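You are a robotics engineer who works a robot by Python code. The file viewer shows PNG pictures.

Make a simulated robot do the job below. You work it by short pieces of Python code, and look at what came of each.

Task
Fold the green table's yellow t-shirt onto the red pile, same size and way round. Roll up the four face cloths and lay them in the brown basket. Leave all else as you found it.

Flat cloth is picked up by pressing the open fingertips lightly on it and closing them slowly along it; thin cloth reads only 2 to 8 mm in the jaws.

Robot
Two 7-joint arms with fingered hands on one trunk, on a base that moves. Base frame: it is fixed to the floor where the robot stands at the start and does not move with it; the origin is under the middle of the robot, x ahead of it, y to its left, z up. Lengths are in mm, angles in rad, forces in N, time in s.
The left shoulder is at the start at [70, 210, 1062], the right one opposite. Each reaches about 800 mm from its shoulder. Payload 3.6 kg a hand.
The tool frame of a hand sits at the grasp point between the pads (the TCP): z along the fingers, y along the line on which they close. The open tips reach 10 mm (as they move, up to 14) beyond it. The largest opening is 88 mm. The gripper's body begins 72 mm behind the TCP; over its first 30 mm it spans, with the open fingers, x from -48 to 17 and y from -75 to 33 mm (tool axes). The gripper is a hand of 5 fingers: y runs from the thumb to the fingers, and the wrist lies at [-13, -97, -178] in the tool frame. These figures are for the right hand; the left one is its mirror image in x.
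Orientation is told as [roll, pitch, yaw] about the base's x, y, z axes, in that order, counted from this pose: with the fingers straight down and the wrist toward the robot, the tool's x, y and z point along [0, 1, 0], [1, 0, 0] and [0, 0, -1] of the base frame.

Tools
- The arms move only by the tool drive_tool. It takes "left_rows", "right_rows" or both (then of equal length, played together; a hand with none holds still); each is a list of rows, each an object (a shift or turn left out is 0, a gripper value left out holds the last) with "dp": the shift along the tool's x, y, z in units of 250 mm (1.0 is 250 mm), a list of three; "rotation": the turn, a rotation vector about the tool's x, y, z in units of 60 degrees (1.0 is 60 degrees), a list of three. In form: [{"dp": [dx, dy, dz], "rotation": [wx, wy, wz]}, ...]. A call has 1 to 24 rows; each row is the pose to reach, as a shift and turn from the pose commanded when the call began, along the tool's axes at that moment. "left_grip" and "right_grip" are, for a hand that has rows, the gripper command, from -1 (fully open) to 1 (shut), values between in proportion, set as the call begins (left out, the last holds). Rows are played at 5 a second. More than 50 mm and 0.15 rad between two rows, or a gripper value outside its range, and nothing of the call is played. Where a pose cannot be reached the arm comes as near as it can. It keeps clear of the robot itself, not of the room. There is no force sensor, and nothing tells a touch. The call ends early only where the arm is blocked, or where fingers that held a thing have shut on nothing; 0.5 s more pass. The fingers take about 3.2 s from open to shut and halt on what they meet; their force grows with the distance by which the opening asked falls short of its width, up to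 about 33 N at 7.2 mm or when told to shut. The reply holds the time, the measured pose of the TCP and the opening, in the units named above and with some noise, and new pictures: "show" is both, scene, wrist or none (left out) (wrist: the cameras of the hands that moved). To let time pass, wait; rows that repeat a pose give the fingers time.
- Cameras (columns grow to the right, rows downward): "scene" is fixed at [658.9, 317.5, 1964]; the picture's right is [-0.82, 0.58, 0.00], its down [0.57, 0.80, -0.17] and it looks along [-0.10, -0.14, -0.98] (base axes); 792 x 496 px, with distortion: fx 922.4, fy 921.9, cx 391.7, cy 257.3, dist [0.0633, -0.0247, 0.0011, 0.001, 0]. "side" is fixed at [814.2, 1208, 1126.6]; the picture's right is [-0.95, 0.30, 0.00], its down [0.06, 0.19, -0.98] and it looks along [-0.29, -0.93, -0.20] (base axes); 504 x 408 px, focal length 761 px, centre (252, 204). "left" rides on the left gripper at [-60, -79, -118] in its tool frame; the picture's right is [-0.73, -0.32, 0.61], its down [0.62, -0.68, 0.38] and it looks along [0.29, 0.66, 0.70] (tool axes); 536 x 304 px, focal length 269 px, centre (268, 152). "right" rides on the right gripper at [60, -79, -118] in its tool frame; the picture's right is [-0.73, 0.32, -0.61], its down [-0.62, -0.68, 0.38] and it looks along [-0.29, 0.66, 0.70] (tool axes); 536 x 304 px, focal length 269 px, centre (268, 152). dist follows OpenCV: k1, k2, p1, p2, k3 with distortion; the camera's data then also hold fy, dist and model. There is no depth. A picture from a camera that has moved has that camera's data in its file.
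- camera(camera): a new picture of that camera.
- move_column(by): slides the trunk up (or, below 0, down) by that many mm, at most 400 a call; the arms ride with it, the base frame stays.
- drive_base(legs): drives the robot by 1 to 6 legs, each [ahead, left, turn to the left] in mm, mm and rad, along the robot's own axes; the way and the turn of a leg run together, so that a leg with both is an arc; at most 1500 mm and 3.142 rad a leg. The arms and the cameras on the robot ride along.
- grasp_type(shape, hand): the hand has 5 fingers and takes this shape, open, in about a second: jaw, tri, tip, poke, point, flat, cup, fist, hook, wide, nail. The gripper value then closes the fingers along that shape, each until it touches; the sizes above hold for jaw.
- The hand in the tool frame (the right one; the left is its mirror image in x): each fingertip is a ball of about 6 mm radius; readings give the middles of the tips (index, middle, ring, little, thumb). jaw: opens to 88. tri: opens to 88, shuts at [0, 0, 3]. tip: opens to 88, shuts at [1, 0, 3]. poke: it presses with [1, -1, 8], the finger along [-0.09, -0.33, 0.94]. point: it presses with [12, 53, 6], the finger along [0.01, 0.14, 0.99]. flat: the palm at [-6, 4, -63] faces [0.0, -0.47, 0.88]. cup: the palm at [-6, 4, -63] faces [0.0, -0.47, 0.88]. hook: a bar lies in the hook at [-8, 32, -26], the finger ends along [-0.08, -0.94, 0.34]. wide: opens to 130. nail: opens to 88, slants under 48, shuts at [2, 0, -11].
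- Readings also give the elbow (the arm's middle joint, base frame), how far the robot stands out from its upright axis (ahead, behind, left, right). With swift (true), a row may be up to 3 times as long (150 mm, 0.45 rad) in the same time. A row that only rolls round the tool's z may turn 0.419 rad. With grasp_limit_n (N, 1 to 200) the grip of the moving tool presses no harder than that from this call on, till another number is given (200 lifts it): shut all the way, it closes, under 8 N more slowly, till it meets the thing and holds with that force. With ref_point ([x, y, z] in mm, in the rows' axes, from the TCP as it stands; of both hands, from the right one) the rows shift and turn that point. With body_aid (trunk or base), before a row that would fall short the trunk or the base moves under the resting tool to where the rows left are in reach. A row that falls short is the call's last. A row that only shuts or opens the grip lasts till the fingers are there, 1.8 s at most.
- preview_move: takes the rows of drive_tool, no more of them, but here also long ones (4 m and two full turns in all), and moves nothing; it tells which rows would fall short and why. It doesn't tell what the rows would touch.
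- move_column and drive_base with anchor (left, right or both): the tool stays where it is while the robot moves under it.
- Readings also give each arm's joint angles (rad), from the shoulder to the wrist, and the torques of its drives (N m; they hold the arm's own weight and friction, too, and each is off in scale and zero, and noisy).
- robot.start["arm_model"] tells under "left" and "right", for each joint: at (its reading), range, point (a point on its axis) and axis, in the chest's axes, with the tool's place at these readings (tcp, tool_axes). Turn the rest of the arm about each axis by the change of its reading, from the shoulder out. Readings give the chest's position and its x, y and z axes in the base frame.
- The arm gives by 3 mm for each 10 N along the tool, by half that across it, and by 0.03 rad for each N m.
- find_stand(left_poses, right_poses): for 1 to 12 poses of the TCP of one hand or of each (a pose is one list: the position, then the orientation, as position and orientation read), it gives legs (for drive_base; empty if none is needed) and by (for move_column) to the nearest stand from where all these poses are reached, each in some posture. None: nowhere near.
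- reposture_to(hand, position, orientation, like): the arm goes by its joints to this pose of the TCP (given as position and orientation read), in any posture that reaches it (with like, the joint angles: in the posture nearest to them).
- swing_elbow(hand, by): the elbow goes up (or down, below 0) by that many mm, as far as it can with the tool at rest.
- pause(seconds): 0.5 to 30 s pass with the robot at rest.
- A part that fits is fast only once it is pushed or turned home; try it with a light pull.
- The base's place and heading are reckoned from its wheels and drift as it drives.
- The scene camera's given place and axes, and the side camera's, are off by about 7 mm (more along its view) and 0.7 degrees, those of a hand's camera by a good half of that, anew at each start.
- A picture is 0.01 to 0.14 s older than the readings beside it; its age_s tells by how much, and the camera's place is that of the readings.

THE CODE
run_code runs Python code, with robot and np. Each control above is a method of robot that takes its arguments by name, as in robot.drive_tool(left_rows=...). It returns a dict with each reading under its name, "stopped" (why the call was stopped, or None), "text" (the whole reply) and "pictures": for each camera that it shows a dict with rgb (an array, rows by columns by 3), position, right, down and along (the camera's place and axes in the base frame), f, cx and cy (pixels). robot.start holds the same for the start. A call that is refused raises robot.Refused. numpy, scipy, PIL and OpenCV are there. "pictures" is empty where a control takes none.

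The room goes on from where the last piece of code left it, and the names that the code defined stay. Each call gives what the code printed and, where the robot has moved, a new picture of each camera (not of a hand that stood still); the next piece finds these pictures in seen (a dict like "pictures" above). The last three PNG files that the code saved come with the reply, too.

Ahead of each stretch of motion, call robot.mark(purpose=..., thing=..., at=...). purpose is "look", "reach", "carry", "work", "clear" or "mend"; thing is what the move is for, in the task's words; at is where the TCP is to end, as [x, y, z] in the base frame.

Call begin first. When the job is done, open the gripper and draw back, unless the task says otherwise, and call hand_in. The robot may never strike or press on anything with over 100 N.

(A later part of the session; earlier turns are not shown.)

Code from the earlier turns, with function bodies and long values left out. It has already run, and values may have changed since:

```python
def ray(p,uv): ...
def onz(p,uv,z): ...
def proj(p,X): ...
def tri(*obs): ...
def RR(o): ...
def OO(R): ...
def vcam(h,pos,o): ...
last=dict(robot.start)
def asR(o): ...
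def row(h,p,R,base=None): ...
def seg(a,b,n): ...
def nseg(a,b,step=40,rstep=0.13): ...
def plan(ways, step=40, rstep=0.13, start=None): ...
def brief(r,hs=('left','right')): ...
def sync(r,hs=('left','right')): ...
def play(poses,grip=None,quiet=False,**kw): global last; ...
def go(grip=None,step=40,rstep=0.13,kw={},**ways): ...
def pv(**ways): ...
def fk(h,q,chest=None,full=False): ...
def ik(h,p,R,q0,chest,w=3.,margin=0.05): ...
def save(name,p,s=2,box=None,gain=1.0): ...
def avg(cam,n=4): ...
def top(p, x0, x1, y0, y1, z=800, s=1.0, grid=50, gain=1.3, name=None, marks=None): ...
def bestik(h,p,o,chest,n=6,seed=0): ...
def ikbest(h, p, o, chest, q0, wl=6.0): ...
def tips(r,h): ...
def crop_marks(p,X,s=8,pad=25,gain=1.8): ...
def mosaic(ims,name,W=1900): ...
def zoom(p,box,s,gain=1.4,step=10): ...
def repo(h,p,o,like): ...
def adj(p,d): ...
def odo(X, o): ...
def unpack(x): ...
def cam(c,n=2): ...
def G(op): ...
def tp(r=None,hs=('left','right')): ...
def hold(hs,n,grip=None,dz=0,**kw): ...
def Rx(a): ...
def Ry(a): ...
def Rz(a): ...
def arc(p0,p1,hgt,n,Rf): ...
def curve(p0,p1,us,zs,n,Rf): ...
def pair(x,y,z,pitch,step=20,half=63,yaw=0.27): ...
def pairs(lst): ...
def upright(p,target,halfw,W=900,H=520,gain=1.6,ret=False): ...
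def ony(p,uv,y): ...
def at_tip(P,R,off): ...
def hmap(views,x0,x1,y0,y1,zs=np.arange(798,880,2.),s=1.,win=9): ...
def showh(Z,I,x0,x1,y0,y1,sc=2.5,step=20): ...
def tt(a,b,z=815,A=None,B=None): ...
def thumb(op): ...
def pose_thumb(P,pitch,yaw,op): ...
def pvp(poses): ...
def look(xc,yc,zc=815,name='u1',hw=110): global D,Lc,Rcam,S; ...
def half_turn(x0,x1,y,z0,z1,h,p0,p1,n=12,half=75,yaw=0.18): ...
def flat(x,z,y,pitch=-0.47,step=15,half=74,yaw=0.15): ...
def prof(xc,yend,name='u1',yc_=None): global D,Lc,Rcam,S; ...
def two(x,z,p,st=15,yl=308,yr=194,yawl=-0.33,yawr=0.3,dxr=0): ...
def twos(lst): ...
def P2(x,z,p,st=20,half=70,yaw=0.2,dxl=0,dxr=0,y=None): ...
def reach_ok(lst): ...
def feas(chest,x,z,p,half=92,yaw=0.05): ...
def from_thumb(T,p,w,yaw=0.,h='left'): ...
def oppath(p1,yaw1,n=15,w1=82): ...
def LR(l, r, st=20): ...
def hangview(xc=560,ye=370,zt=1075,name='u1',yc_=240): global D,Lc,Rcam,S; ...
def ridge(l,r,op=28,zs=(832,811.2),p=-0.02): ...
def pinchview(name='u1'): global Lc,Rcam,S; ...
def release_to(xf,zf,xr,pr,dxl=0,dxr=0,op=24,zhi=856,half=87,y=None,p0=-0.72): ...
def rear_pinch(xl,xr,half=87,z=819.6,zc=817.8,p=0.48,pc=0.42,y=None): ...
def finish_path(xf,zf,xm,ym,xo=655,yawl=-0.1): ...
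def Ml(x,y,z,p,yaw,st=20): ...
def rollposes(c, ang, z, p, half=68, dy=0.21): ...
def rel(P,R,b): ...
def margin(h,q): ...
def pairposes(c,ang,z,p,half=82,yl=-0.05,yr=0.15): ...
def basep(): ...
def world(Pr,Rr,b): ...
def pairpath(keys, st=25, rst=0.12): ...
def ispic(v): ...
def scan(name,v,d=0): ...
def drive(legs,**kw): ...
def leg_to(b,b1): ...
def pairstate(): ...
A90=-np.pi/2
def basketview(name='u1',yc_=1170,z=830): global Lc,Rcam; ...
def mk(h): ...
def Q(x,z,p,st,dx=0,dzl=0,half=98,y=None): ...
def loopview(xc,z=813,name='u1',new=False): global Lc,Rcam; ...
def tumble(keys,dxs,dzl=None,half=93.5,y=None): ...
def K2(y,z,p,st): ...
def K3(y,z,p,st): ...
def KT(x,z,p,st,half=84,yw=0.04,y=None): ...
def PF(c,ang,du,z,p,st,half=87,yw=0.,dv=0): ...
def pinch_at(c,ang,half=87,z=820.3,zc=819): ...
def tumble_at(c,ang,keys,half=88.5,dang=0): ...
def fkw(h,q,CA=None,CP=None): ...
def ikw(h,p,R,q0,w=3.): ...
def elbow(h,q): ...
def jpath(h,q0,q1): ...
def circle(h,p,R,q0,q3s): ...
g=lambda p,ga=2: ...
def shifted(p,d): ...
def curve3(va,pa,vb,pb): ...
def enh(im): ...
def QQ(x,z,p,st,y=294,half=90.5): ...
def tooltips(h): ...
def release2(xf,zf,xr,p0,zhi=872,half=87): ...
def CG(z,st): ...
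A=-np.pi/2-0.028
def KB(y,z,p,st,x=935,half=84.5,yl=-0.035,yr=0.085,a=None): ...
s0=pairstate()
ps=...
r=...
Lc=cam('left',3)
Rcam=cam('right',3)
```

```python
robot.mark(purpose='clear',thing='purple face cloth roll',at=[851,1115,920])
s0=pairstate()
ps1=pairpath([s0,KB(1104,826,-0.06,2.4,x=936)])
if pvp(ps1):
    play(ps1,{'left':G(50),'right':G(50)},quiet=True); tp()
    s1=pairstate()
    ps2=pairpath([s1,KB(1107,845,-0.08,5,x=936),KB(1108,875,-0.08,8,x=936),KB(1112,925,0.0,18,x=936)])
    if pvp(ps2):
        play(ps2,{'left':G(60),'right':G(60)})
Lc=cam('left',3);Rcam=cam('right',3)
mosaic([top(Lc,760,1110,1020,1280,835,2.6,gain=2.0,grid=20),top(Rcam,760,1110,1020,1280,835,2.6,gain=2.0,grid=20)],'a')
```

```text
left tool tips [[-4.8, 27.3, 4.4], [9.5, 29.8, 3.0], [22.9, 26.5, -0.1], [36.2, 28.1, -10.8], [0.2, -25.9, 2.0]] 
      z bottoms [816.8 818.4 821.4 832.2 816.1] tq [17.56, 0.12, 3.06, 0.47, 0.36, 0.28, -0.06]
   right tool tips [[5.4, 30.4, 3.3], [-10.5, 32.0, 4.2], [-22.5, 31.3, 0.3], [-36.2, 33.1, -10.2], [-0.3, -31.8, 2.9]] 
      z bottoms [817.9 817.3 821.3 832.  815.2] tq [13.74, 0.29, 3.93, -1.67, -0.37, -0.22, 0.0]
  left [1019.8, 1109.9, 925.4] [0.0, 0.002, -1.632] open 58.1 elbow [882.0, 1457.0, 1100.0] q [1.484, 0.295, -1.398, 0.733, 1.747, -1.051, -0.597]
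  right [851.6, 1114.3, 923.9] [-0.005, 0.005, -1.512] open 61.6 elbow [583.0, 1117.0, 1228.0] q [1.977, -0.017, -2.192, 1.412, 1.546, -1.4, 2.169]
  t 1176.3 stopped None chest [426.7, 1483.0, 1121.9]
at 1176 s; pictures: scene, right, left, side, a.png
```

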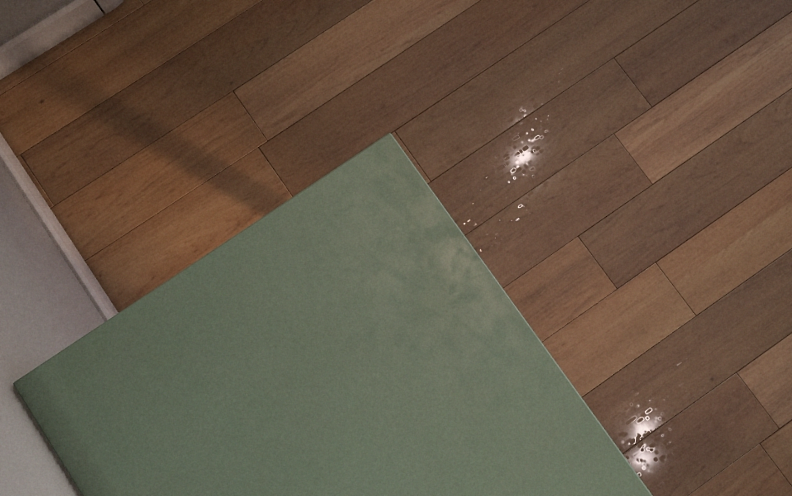

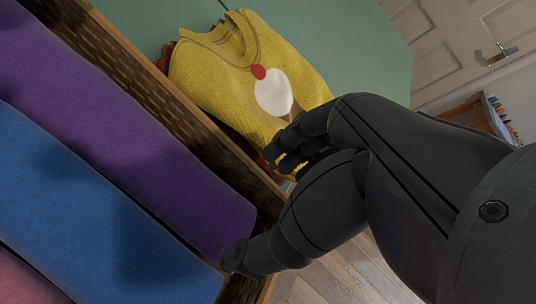

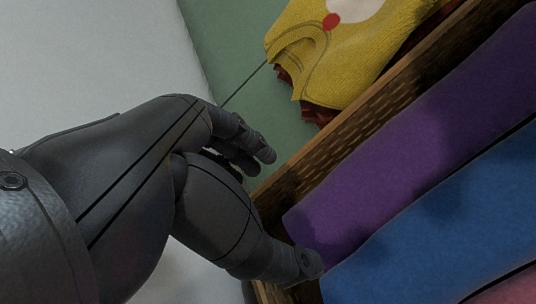

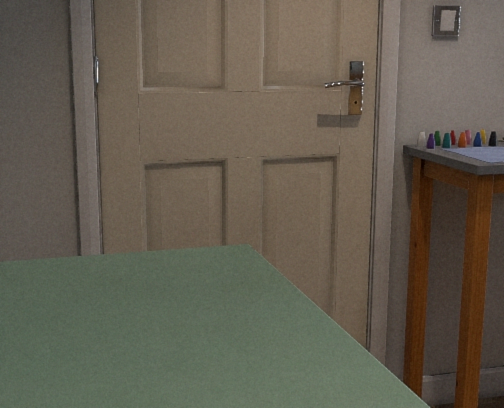

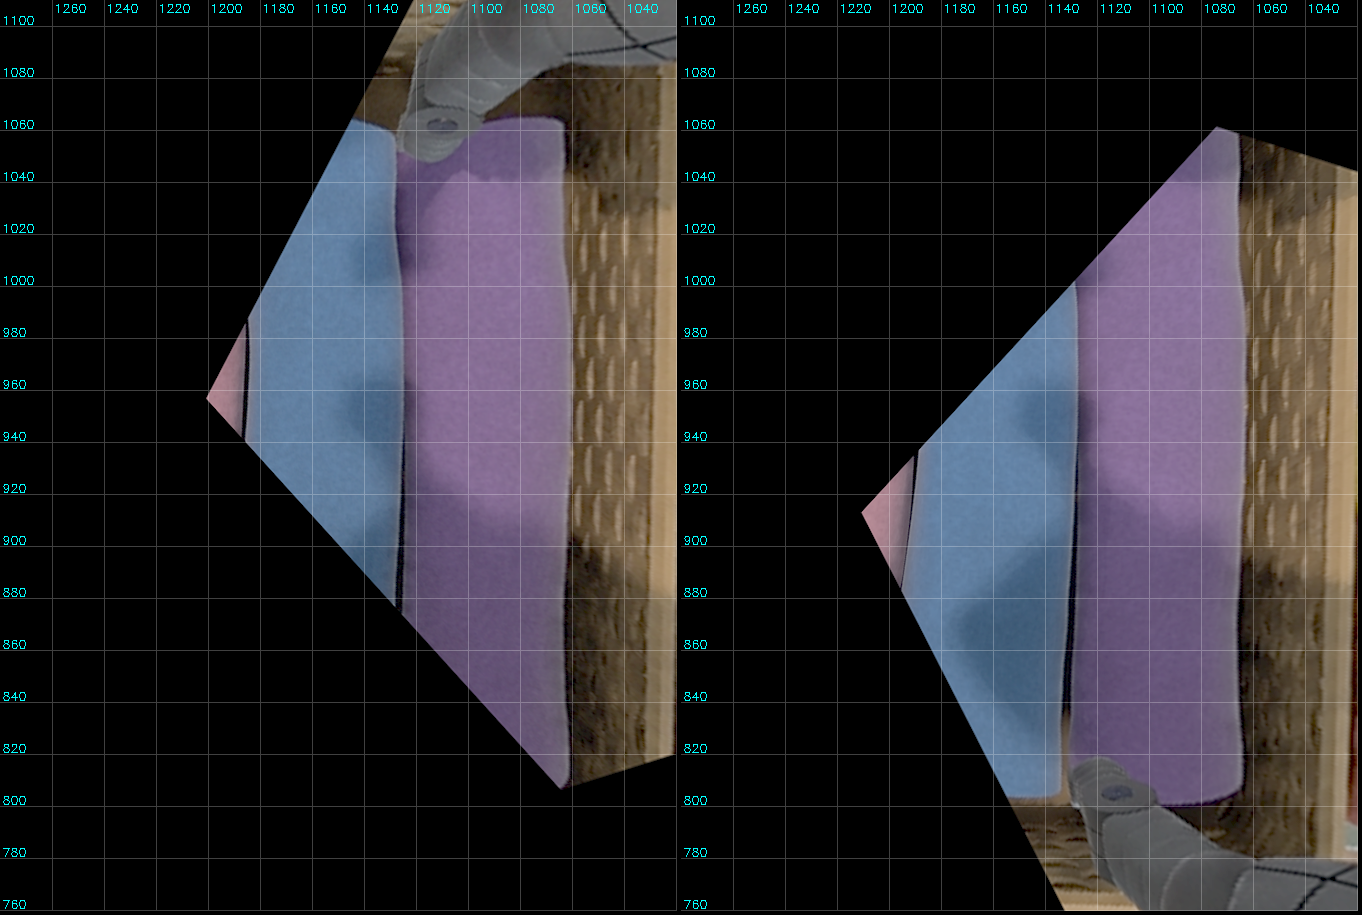

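```python
robot.mark(purpose='clear',thing='brown basket',at=[680,1100,985])
s0=pairstate()
ps=pairpath([s0,(885,1150,-1.15,975,-0.04,86,-0.035,0.06,30),(790,1195,-0.62,990,-0.06,100,-0.03,0.03,30)])
if pvp(ps):
    r=play(ps)
Lc=cam('left',5);Rcam=cam('right',5)
mosaic([top(Lc,740,1120,800,1360,835,1.7,gain=2.0,grid=50),top(Rcam,740,1120,800,1360,835,1.7,gain=2.0,grid=50)],'a',W=1950)
```

```text
left [847.2, 1276.3, 989.1] [0.005, -0.065, -0.649] open 58.1 elbow [907.0, 1605.0, 1208.0] q [1.965, 0.759, -1.84, 2.307, 1.066, -1.414, 1.66]
  right [732.2, 1112.8, 989.7] [-0.003, -0.052, -0.586] open 61.6 elbow [407.0, 1026.0, 1287.0] q [2.3, 0.599, -2.22, 2.229, 1.159, -1.002, 1.649]
  t 1178.9 stopped None chest [426.0, 1483.4, 1121.9]
at 1179 s; pictures: scene, right, left, side, a.png
```

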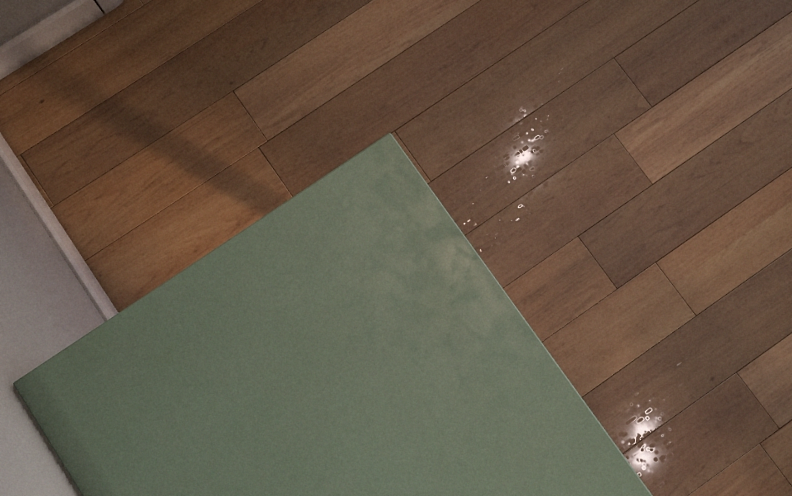

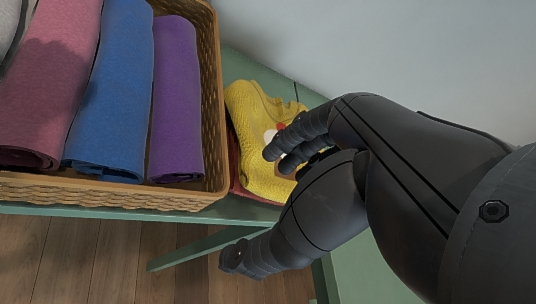

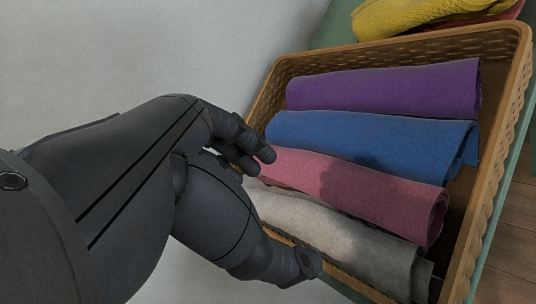

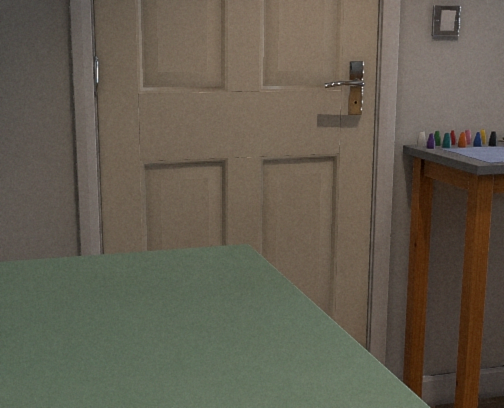

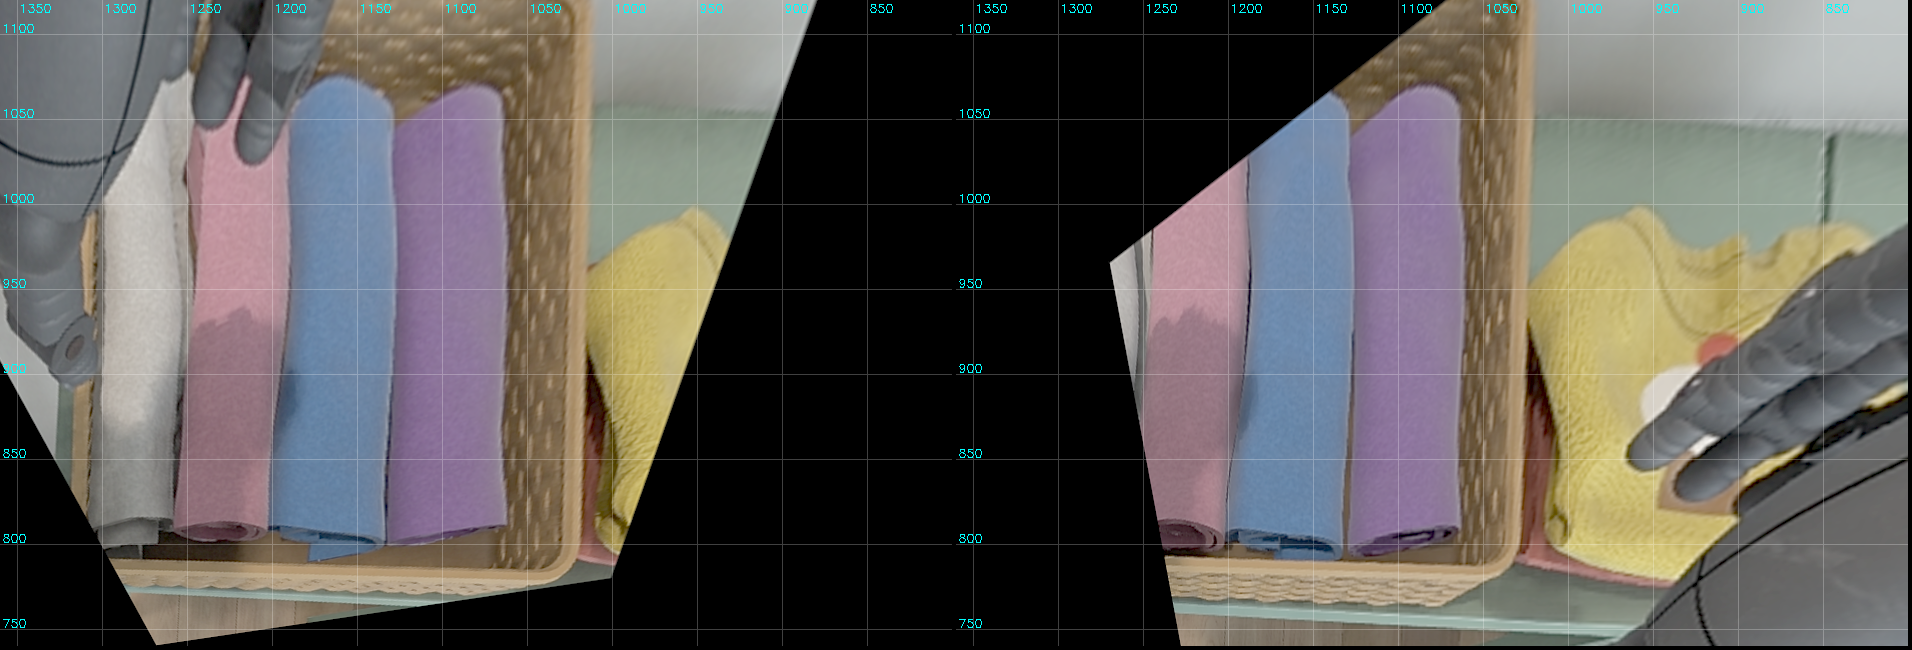

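```python
Lc=cam('left',8);Rcam=cam('right',8)
mosaic([upright(Rcam,(815,1150,830),120,1800,600,gain=2.4),upright(Lc,(850,1200,830),170,1800,800,gain=2.2)],'a',W=1850)
```

```text
at 1179 s; pictures: a.png
```

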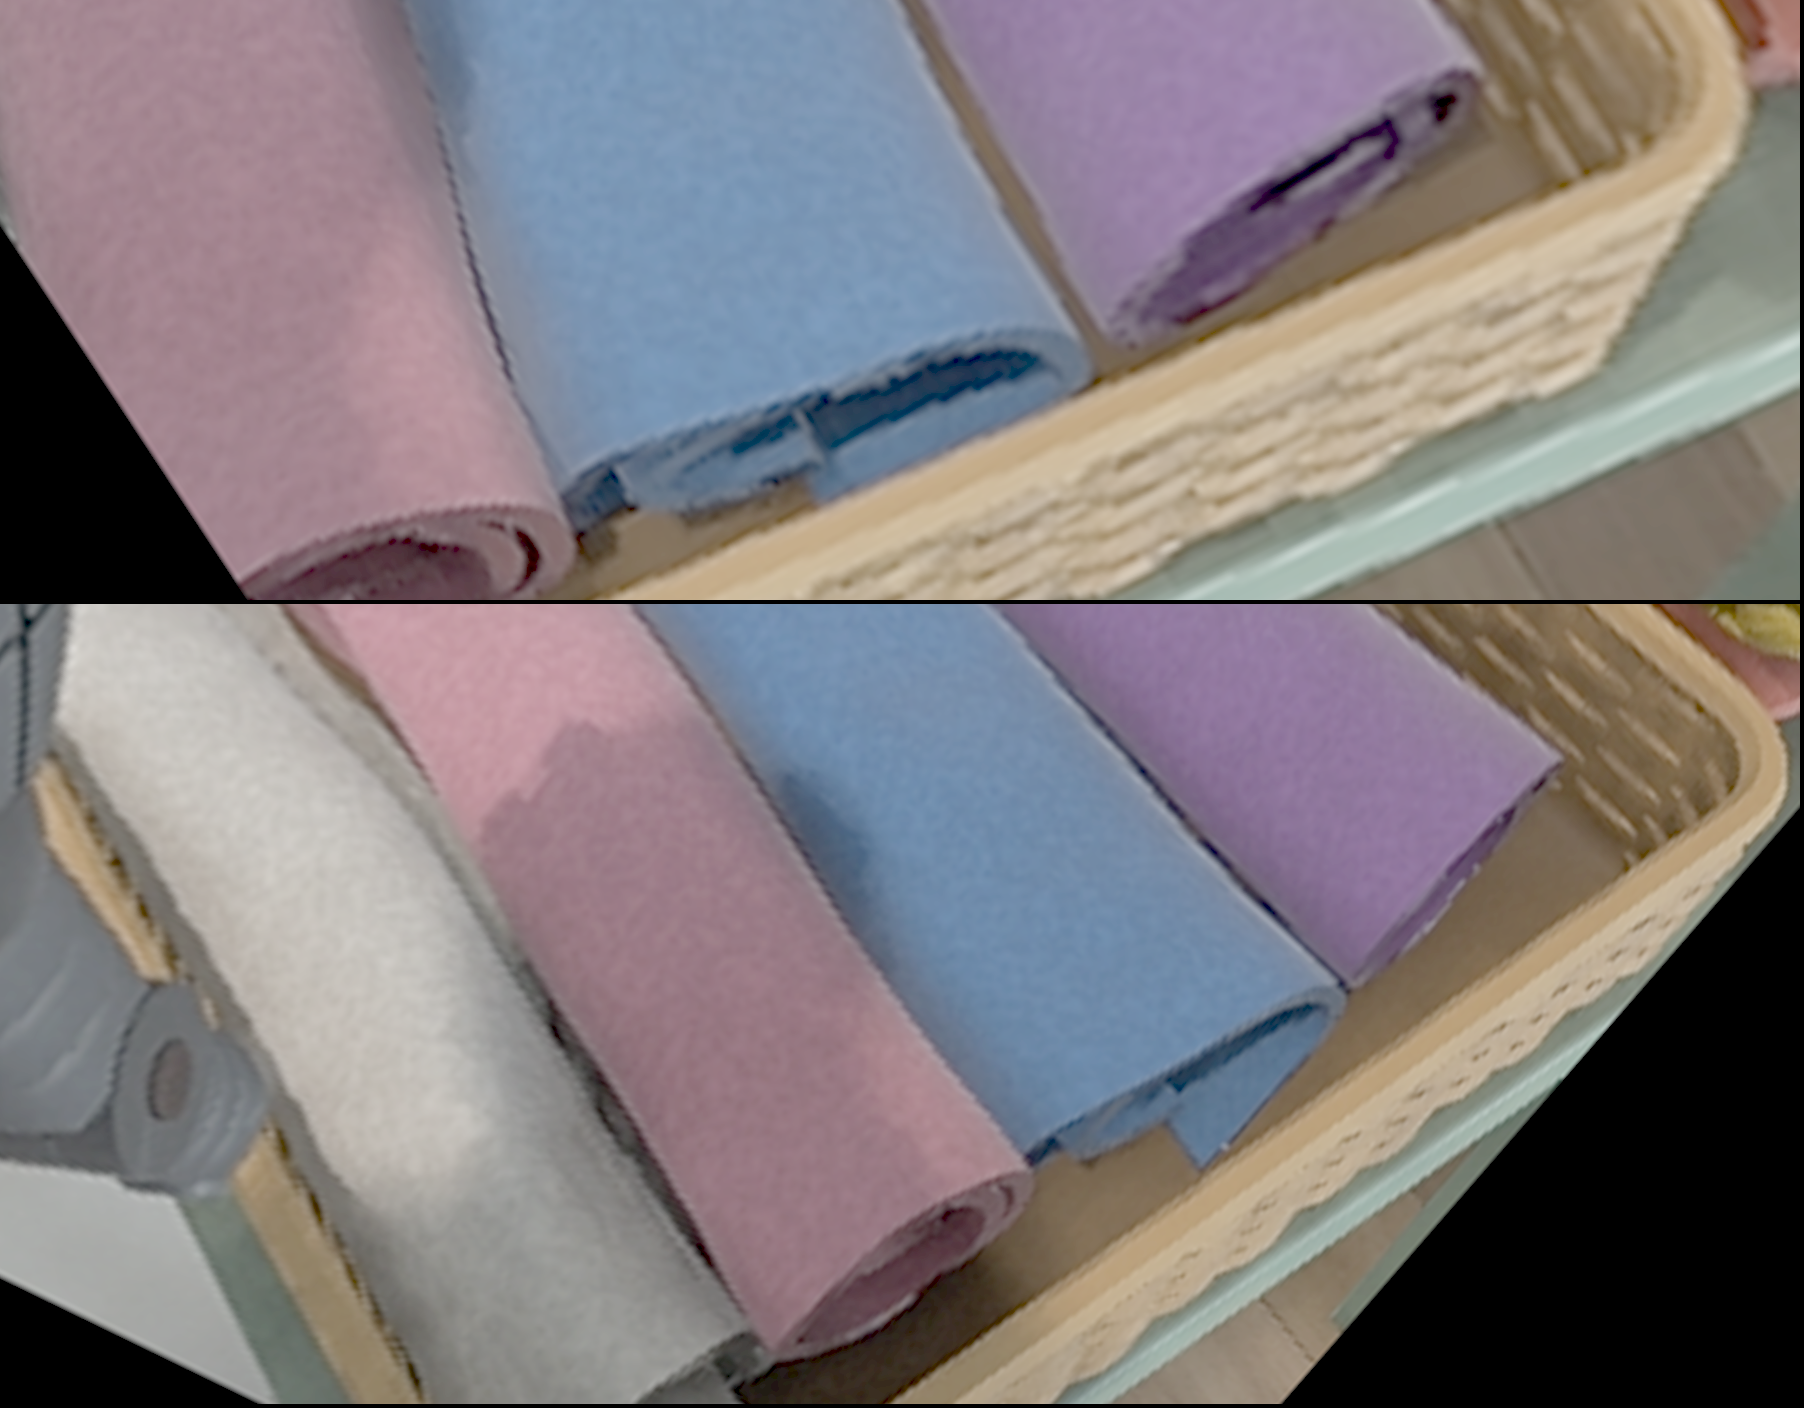

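```python
robot.mark(purpose='clear',thing='brown basket',at=[690,1110,1040])
s0=pairstate()
ps=pairpath([s0,(745,1195,-0.62,1040,-0.1,105,-0.03,0.03,14)])
if pvp(ps):
    r=play(ps,{'left':-1,'right':-1})
Lc=cam('left',5);Rcam=cam('right',5)
mosaic([upright(Lc,(900,1090,830),300,1200,800,gain=1.8),upright(Rcam,(900,1090,830),300,1200,800,gain=1.8)],'a',W=1250)
```

```text
left [804.7, 1279.8, 1039.5] [0.003, -0.1, -0.651] open 81.5 elbow [859.0, 1598.0, 1305.0] q [2.374, 0.613, -2.028, 2.374, 1.295, -1.276, 1.824]
  right [683.7, 1108.4, 1039.3] [-0.003, -0.091, -0.586] open 86.6 elbow [338.0, 1026.0, 1299.0] q [2.485, 0.771, -2.213, 2.374, 1.269, -1.054, 1.548]
  t 1180.5 stopped None chest [425.3, 1483.3, 1122.4]
at 1184 s; pictures: scene, right, left, side, a.png
```

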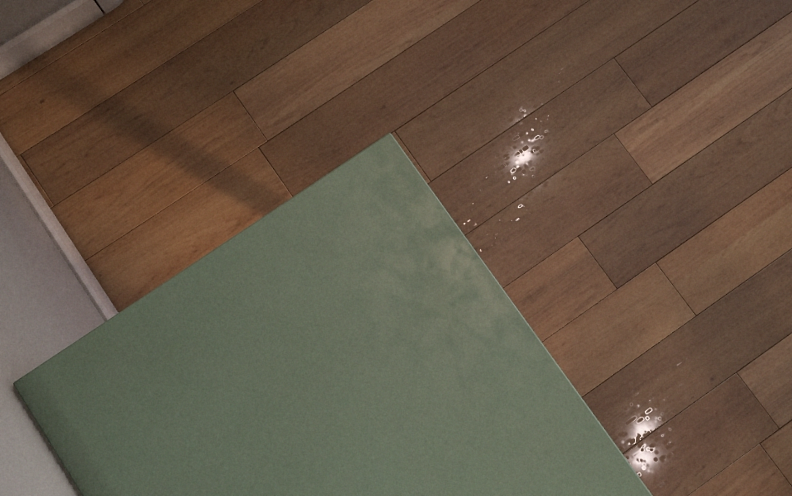

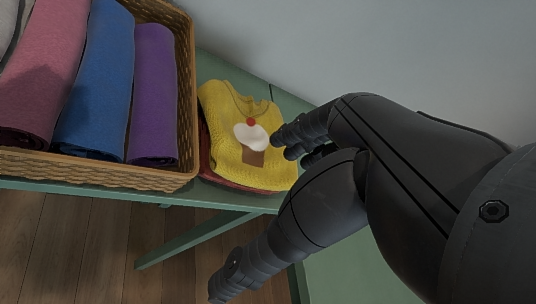

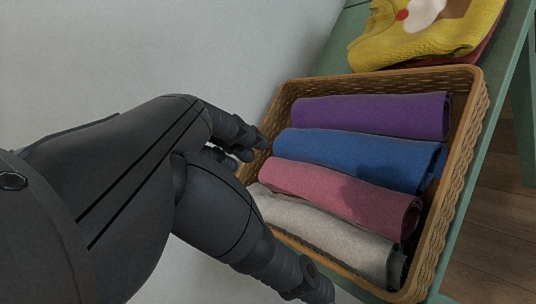

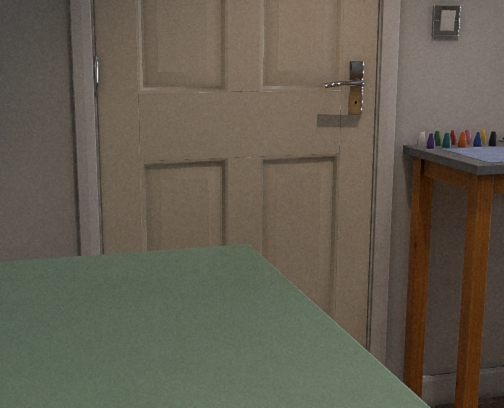

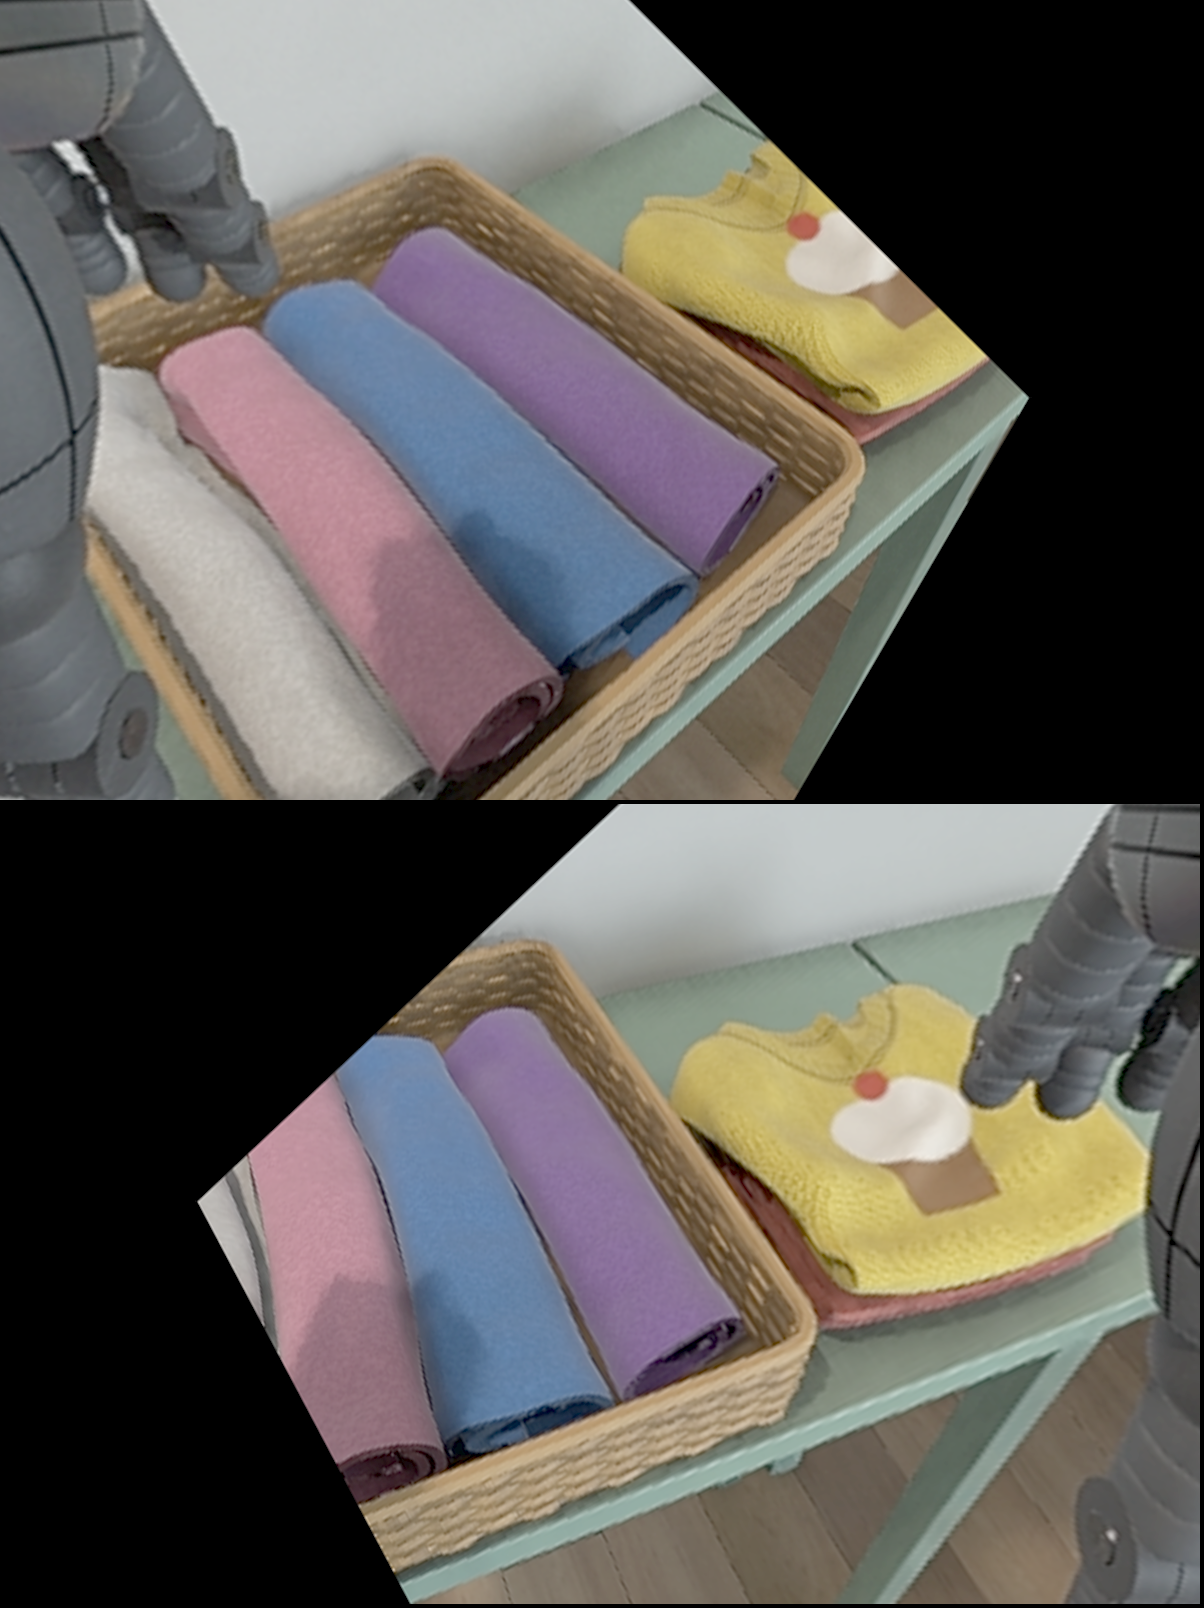

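Request:
hand_in()

```text
Handed in.
```

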